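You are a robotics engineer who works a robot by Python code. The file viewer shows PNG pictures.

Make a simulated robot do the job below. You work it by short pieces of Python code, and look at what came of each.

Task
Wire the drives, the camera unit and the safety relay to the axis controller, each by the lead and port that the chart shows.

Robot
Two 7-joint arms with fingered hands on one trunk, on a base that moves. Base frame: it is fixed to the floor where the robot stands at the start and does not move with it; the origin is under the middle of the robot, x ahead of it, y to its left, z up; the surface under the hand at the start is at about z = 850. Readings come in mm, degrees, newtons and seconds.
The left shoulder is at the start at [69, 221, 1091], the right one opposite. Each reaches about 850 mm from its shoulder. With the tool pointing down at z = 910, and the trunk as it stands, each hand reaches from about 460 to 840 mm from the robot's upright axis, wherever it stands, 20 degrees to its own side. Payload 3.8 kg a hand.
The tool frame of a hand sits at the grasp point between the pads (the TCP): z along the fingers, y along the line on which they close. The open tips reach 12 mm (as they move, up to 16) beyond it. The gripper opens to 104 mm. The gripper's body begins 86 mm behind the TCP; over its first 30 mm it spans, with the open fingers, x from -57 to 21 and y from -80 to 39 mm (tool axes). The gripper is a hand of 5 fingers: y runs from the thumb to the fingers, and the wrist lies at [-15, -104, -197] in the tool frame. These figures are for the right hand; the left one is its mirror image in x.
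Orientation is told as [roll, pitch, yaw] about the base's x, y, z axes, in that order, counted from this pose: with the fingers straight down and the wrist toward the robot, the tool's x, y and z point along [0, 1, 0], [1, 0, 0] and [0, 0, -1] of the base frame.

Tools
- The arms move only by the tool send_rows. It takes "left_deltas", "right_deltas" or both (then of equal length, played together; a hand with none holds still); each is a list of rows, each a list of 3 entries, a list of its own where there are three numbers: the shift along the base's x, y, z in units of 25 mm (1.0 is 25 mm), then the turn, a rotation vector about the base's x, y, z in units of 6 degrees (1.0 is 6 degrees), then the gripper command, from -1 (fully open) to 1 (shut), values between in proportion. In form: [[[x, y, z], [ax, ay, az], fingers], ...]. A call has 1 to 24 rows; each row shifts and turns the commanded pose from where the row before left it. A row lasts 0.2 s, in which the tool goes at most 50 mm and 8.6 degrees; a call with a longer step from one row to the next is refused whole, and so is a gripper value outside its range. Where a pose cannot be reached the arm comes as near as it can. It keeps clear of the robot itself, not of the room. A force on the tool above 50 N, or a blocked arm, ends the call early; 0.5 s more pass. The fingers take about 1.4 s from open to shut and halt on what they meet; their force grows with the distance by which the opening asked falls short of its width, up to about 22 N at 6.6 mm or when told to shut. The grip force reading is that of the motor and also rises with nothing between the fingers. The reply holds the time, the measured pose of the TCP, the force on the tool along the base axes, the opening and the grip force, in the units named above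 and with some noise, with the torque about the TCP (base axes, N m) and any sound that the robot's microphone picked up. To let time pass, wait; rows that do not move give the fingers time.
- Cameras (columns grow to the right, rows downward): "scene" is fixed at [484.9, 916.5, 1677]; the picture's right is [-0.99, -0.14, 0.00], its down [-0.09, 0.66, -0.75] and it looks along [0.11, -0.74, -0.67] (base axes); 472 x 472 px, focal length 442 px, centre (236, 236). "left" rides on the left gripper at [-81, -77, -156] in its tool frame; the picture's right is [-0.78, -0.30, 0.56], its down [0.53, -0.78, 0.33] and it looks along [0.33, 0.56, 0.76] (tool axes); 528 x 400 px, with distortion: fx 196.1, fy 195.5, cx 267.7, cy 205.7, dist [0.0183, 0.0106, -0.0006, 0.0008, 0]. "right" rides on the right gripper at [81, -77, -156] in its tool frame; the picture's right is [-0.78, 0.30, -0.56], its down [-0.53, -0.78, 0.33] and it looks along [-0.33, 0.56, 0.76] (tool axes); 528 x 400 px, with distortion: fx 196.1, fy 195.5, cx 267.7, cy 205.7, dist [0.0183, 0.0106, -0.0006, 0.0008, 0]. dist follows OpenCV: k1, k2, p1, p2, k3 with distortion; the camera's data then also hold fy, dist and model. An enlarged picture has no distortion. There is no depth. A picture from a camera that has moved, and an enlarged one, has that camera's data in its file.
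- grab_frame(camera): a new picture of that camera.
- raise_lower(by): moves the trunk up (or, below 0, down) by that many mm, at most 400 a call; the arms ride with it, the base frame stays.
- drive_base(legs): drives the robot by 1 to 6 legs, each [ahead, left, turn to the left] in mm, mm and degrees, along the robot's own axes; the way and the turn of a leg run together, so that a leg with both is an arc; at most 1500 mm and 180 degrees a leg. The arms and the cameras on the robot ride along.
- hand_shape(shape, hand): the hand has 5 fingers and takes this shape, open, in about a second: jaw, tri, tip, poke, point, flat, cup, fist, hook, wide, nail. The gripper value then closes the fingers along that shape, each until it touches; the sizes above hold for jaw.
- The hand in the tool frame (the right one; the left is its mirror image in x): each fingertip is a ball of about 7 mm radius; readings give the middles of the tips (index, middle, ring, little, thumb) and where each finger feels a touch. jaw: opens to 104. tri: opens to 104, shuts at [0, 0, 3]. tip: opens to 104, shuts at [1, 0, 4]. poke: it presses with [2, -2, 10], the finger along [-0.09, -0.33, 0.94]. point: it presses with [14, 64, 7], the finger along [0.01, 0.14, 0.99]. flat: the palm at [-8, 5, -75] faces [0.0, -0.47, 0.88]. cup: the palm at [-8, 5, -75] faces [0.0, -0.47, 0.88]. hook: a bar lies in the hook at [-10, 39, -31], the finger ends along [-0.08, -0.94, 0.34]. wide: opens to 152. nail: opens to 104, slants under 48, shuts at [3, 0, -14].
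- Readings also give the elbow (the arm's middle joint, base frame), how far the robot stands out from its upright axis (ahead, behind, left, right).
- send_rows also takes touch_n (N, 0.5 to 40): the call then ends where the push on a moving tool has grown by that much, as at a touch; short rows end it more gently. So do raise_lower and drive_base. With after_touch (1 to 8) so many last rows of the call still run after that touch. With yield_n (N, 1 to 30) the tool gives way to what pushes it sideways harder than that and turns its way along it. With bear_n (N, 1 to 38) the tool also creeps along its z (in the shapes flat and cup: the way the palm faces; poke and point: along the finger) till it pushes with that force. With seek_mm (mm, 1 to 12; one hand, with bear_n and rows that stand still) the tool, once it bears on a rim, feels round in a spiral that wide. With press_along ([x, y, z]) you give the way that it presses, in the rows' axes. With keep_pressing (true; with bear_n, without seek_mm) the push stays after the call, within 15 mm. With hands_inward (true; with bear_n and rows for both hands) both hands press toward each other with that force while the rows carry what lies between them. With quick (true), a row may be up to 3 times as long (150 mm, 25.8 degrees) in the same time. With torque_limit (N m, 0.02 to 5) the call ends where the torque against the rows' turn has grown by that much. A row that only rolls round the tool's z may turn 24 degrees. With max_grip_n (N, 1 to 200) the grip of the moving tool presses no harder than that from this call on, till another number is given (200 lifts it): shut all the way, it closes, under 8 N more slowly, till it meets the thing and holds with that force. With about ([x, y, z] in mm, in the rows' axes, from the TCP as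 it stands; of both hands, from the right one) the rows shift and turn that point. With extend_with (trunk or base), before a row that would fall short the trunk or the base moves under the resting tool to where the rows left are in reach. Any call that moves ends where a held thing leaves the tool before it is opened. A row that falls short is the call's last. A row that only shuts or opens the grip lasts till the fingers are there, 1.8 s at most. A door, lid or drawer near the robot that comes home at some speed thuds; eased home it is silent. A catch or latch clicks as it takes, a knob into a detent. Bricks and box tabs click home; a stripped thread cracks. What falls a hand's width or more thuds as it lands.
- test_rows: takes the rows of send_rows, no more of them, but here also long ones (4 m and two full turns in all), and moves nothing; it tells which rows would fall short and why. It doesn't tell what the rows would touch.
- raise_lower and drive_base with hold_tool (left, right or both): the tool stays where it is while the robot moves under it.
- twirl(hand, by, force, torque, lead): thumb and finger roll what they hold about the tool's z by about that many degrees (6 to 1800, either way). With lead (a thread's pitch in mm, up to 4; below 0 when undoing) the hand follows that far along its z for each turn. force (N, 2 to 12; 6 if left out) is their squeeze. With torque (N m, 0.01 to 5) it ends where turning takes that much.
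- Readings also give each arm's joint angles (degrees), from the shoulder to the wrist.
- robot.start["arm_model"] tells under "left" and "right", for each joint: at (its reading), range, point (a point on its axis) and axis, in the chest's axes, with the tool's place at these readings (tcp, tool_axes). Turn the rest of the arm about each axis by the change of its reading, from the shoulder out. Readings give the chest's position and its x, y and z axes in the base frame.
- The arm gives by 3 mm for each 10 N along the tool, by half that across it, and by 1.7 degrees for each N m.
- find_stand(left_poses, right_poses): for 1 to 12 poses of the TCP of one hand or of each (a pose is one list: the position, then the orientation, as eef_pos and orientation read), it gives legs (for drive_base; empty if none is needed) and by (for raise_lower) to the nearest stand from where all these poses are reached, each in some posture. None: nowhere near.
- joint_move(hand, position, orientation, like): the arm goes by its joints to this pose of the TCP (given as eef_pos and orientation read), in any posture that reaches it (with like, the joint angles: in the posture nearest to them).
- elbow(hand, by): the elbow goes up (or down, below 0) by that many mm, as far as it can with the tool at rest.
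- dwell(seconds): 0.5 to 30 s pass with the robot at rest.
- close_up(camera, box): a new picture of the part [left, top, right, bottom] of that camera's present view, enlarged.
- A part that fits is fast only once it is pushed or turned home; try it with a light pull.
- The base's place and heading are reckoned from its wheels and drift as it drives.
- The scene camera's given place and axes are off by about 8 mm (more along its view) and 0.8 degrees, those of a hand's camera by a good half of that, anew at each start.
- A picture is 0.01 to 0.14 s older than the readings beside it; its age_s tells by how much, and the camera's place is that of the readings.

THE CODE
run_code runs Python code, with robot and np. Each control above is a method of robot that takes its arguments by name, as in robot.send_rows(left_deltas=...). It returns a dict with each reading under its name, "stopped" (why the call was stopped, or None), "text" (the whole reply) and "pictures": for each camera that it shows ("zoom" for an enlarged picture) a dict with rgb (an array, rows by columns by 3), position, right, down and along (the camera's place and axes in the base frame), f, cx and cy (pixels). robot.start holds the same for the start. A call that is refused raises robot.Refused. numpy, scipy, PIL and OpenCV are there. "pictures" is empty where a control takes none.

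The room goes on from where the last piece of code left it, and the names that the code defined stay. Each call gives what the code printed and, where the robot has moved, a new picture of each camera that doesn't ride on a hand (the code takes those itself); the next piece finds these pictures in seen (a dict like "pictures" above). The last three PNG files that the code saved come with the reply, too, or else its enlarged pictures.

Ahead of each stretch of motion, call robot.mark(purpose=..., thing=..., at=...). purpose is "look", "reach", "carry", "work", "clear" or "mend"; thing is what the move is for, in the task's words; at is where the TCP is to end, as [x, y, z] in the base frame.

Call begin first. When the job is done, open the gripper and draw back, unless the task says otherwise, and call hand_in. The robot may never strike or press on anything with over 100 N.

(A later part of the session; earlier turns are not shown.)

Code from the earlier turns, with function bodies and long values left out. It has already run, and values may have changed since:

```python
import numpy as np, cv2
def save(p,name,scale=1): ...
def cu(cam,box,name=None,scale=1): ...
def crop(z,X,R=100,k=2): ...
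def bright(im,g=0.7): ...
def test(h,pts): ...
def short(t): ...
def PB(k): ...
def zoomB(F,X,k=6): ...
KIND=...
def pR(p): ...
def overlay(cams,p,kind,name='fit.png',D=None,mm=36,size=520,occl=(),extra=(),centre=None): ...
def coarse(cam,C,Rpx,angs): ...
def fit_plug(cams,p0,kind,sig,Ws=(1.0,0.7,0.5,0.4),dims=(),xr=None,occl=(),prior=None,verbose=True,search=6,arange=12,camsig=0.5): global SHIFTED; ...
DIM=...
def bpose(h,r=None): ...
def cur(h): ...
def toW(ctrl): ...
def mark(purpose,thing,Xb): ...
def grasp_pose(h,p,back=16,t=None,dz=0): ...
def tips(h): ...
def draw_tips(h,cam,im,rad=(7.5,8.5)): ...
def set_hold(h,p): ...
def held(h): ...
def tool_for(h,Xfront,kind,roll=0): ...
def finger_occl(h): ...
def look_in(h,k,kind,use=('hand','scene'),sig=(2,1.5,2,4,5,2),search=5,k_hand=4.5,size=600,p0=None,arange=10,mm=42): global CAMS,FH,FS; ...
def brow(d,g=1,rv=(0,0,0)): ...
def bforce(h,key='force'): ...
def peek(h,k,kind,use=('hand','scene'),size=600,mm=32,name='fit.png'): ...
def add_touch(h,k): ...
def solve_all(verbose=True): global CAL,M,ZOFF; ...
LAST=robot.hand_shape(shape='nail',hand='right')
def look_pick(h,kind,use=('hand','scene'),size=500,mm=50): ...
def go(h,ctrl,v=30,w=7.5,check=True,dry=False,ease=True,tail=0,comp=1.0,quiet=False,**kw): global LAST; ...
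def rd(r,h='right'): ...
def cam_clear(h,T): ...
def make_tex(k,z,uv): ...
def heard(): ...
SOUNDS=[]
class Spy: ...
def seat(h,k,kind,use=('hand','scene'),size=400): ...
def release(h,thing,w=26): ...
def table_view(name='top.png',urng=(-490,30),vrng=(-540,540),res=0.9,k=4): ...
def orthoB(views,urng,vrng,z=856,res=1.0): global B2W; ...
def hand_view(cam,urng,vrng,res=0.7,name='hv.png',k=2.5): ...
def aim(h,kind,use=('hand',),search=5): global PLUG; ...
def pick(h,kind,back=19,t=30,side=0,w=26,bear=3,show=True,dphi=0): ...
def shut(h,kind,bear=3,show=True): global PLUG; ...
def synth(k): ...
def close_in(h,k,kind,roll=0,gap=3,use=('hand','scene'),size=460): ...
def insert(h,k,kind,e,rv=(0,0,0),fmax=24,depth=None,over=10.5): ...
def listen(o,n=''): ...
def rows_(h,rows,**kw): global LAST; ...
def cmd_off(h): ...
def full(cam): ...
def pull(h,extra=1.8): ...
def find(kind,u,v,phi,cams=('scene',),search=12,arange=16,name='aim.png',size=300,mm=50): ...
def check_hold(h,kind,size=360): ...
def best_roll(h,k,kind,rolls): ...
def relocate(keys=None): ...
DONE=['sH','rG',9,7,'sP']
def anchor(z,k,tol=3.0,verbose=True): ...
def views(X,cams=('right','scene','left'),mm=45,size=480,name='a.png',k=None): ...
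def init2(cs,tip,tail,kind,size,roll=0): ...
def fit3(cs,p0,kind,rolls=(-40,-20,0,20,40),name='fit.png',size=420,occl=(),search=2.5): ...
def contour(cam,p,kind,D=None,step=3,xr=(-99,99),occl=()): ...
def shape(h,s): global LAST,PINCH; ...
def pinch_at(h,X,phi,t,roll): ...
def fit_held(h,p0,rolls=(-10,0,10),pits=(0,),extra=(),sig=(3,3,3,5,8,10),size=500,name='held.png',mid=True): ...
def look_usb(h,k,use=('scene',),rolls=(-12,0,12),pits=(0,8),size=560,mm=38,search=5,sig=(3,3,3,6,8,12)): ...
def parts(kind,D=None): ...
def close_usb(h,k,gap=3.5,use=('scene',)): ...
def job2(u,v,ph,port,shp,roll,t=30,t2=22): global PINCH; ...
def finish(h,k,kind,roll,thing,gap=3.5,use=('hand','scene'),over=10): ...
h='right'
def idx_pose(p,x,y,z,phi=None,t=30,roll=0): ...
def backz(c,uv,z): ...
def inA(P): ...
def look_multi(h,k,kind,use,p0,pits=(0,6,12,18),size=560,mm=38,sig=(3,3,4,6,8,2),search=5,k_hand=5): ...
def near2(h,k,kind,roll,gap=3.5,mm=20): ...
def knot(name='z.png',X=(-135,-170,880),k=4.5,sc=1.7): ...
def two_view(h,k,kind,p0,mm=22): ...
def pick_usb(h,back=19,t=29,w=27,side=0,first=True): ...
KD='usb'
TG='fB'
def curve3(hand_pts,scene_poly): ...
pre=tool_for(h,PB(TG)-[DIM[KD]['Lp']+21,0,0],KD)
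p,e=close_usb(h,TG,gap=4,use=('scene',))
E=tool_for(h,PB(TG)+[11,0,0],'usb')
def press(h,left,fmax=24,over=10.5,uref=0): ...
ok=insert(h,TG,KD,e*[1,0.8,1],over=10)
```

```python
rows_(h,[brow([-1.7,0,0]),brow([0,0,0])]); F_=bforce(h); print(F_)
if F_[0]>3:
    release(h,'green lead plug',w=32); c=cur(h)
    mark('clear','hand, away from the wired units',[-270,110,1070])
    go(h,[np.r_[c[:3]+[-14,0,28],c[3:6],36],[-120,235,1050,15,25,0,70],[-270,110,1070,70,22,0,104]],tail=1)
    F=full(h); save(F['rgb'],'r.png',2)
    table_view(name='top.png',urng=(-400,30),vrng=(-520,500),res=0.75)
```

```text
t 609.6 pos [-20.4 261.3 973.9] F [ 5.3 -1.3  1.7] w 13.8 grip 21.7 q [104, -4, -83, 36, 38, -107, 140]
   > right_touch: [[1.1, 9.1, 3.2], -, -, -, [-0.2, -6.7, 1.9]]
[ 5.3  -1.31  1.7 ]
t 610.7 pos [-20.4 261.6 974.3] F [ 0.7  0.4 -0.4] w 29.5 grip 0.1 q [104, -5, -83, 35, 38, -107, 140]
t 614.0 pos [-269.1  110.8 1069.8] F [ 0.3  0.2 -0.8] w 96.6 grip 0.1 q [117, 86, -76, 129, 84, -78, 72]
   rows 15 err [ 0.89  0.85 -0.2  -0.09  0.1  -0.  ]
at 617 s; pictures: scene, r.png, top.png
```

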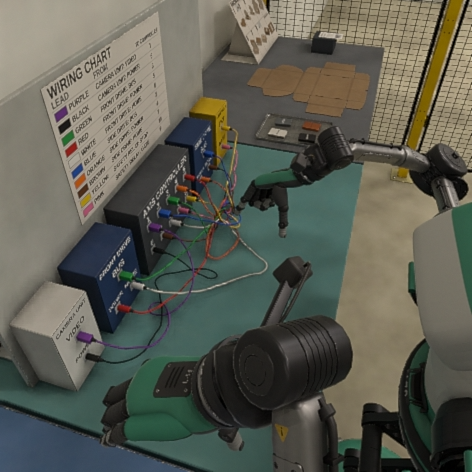

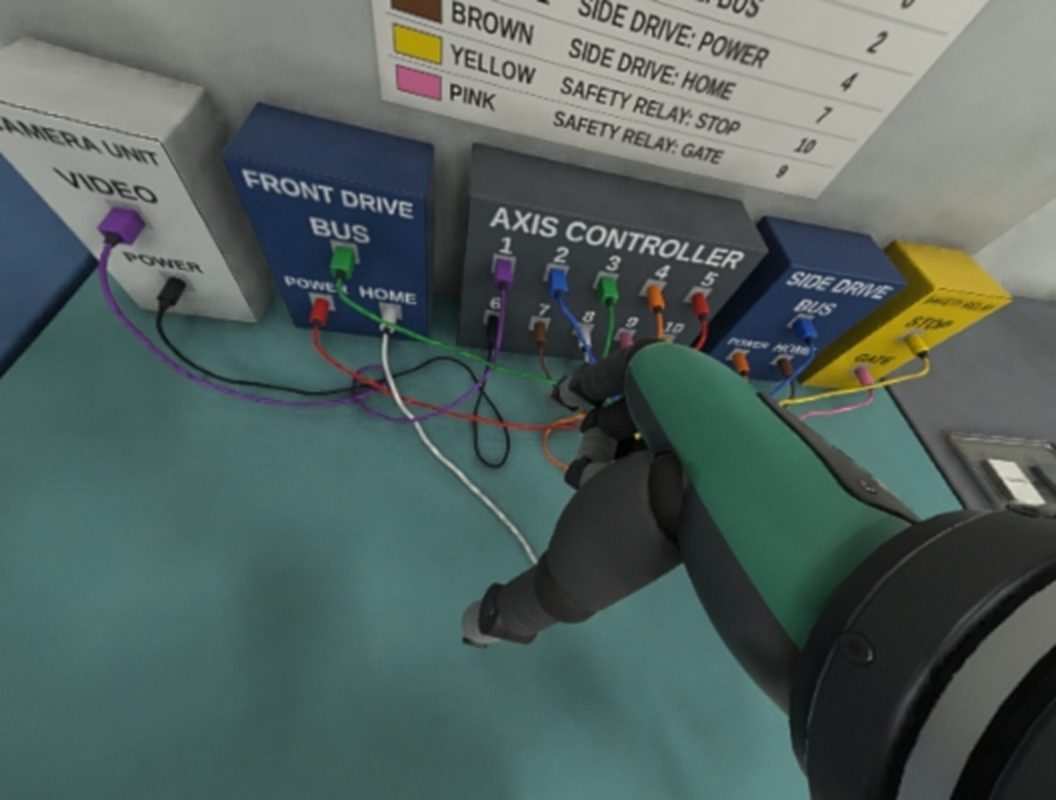

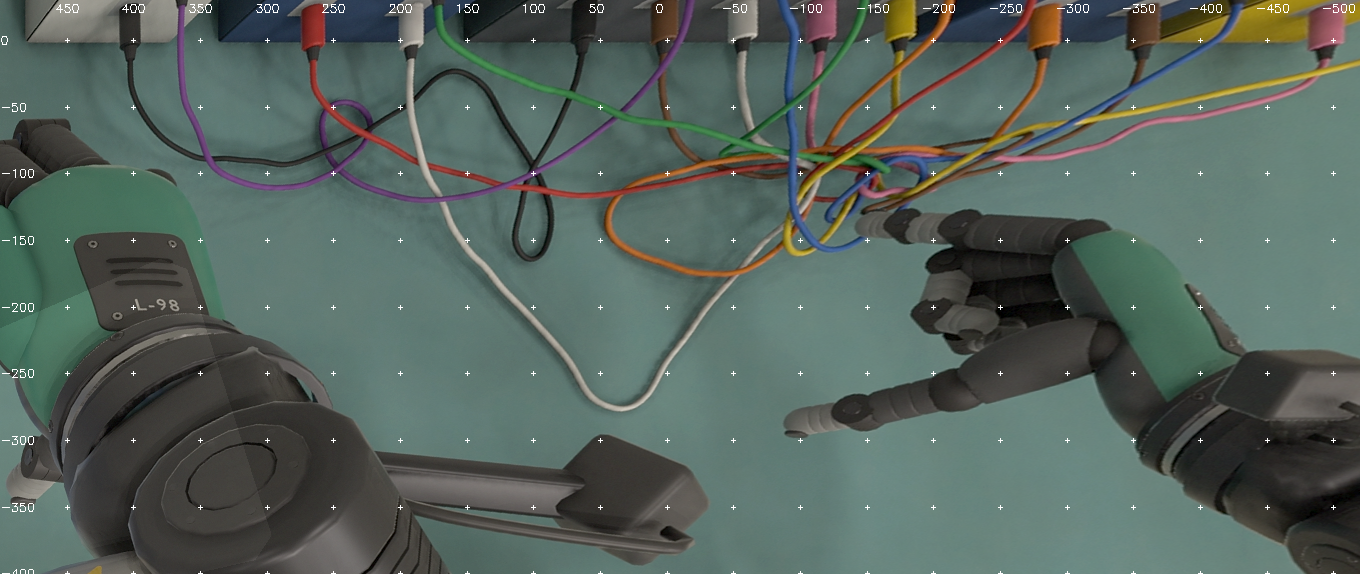

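```python
COL={'cV':'purple',1:'purple','cP':'black',6:'black','fB':'green',3:'green','fP':'red',5:'red','fH':'white',8:'white','sB':'blue',2:'blue','sP':'orange',4:'orange','sH':'brown',7:'brown','rS':'yellow',10:'yellow','rG':'pink',9:'pink'}
Fs=full('scene'); ims=[]
for k,col in COL.items():
    kd=KIND[col]; z=zoomB(Fs,PB(k)-[14,0,0],k=6)
    p,_=fit_plug([z],np.r_[PB(k),0,0,0],kd,[3,0.3,0.3,3,2,1.5],camsig=0.25,search=3,arange=5,verbose=False)
    print(k,col,(p[:3]-PB(k)).round(1),p[3:5].round(1))
    c__=crop(z,PB(k)-[14,0,0],R=int(30*z['f']/((PB(k)-z['position'])@z['along'])),k=2); im=cv2.resize(bright(c__['rgb']),(280,280)).copy(); cv2.putText(im,f'{k} {col}',(4,272),0,0.6,(255,255,255),2); ims.append(im)
save(np.vstack([np.hstack(ims[i:i+5]) for i in range(0,20,5)]),'all.png')
ch=cu('scene',[35.,10.,185.,225.]); save(ch['rgb'] if 'rgb' in ch else ch,'chart.png',2)
```

```text
cV purple [ 0.3 -0.1 -0. ] [1.5 3.6]
1 purple [ 0.6 -0.   0.1] [2.2 2.3]
cP black [-0.  -0.1 -0. ] [ 1.  -0.2]
6 black [-0.6  0.1 -0.1] [-3.6 -0.3]
fB green [-0.3 -0.1  0.1] [1.5 1. ]
3 green [ 0.  -0.2  0.2] [-0.3  1.2]
fP red [-0.5 -0.1  0. ] [ 1. -0.]
5 red [-1.   0.1 -0.1] [-4.3  1.2]
fH white [-0.4 -0.   0. ] [-2.  -2.8]
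8 white [-0. -0.  0.] [-0.9 -0.8]
sB blue [ 0.3 -0.1  0.2] [0.9 2.6]
2 blue [ 0.1 -0.2  0.2] [3.3 2.7]
sP orange [ 0.1  0.  -0. ] [0.6 1.1]
4 orange [-0.8 -0.  -0. ] [-2.5 -0.3]
sH brown [-0. -0.  0.] [-1.4 -0.3]
7 brown [ 0.6 -0.  -0. ] [ 0.7 -0.1]
rS yellow [-0.   0.  -0.1] [-1.6  0.3]
10 yellow [ 0.1 -0.   0. ] [-0.3 -0.8]
rG pink [-0.1 -0.  -0. ] [-1. -0.]
9 pink [ 0. -0.  0.] [-1.  -0.3]
at 646 s; pictures: all.png, chart.png
```

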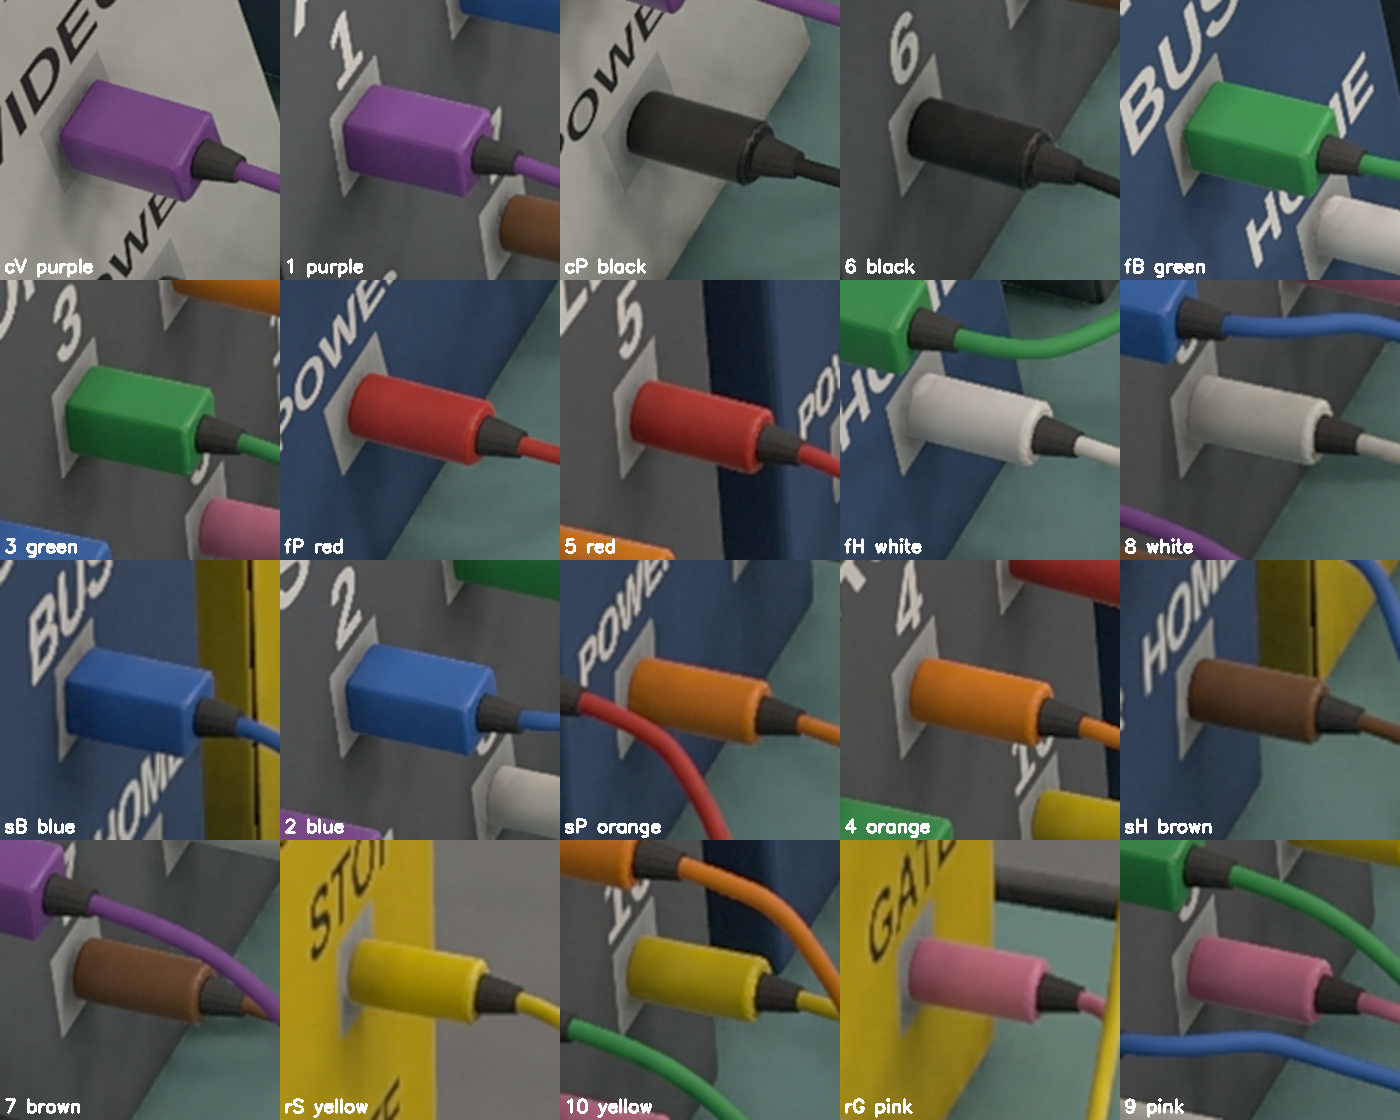

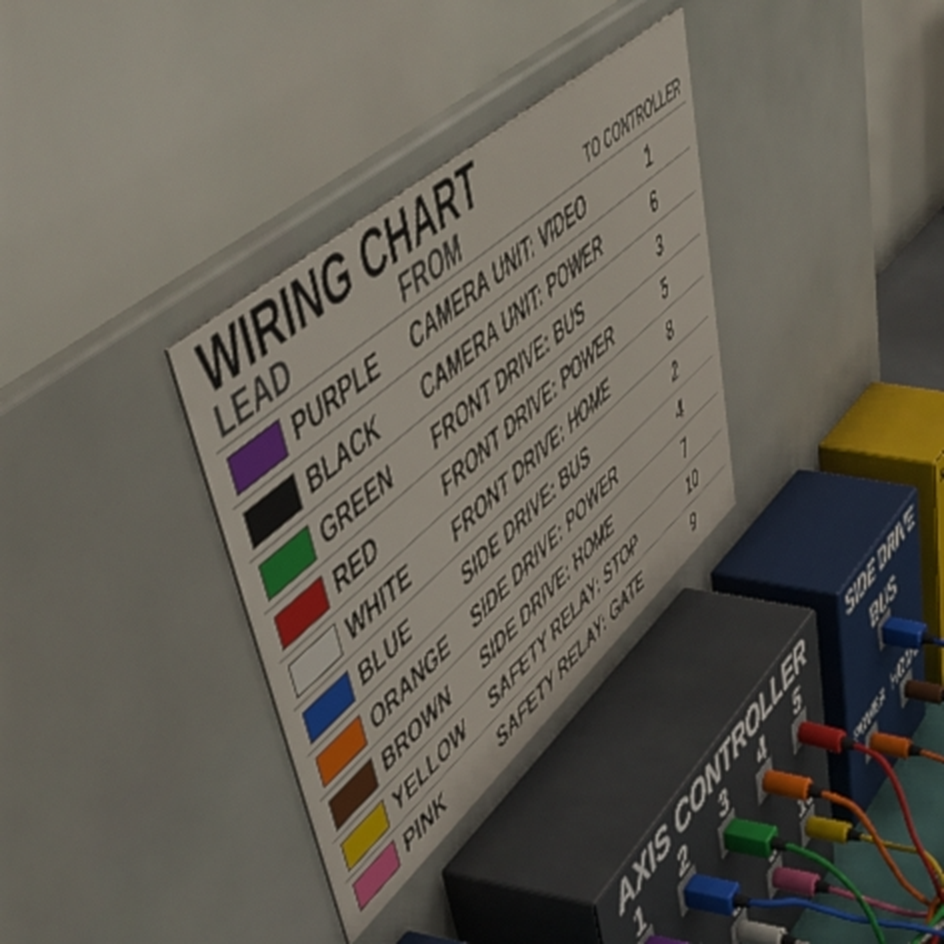

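```python
F=full('right'); Fs=full('scene'); ims=[]
for k in (4,5,6,'sP'):
    X=PB(k)-[14,0,0]; p,_=fit_plug([zoomB(Fs,X,k=6),zoomB(F,X,k=6)],np.r_[PB(k),0,0,0],'barrel',[3,0.3,0.3,3,2,1.5],camsig=[0.4,1.5],search=3,arange=5,verbose=False)
    print(k,(p[:3]-PB(k)).round(1),p[3:5].round(1)); ims.append(overlay(SHIFTED,p,'barrel',size=320,mm=28,name=None,centre=X))
save(np.vstack([np.hstack(ims[:2]),np.hstack(ims[2:])]),'fit.png')
```

```text
4 [-0.6 -0.1 -0.1] [-0.4  1. ]
5 [-0.9 -0.  -0.1] [-3.1  1.7]
6 [-0.6 -0.1 -0.2] [-3.6 -1. ]
sP [-0.1 -0.1  0. ] [-0.   1.2]
at 655 s; pictures: fit.png
```

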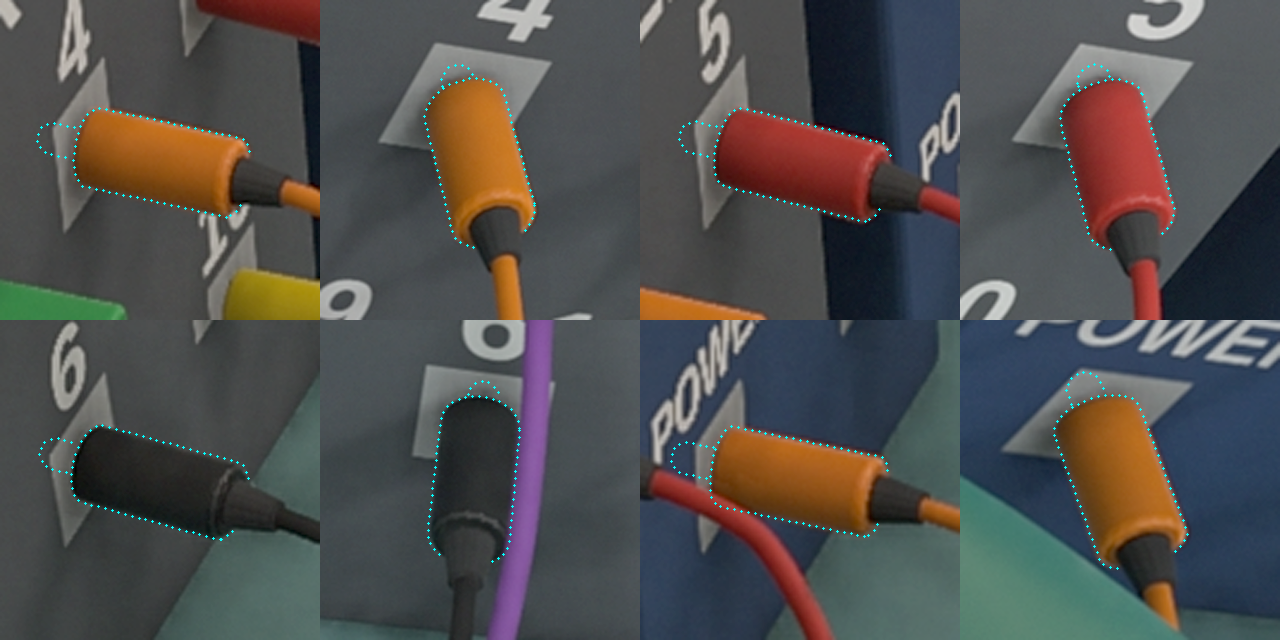

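Request:
hand_in()

```text
Handed in.
```

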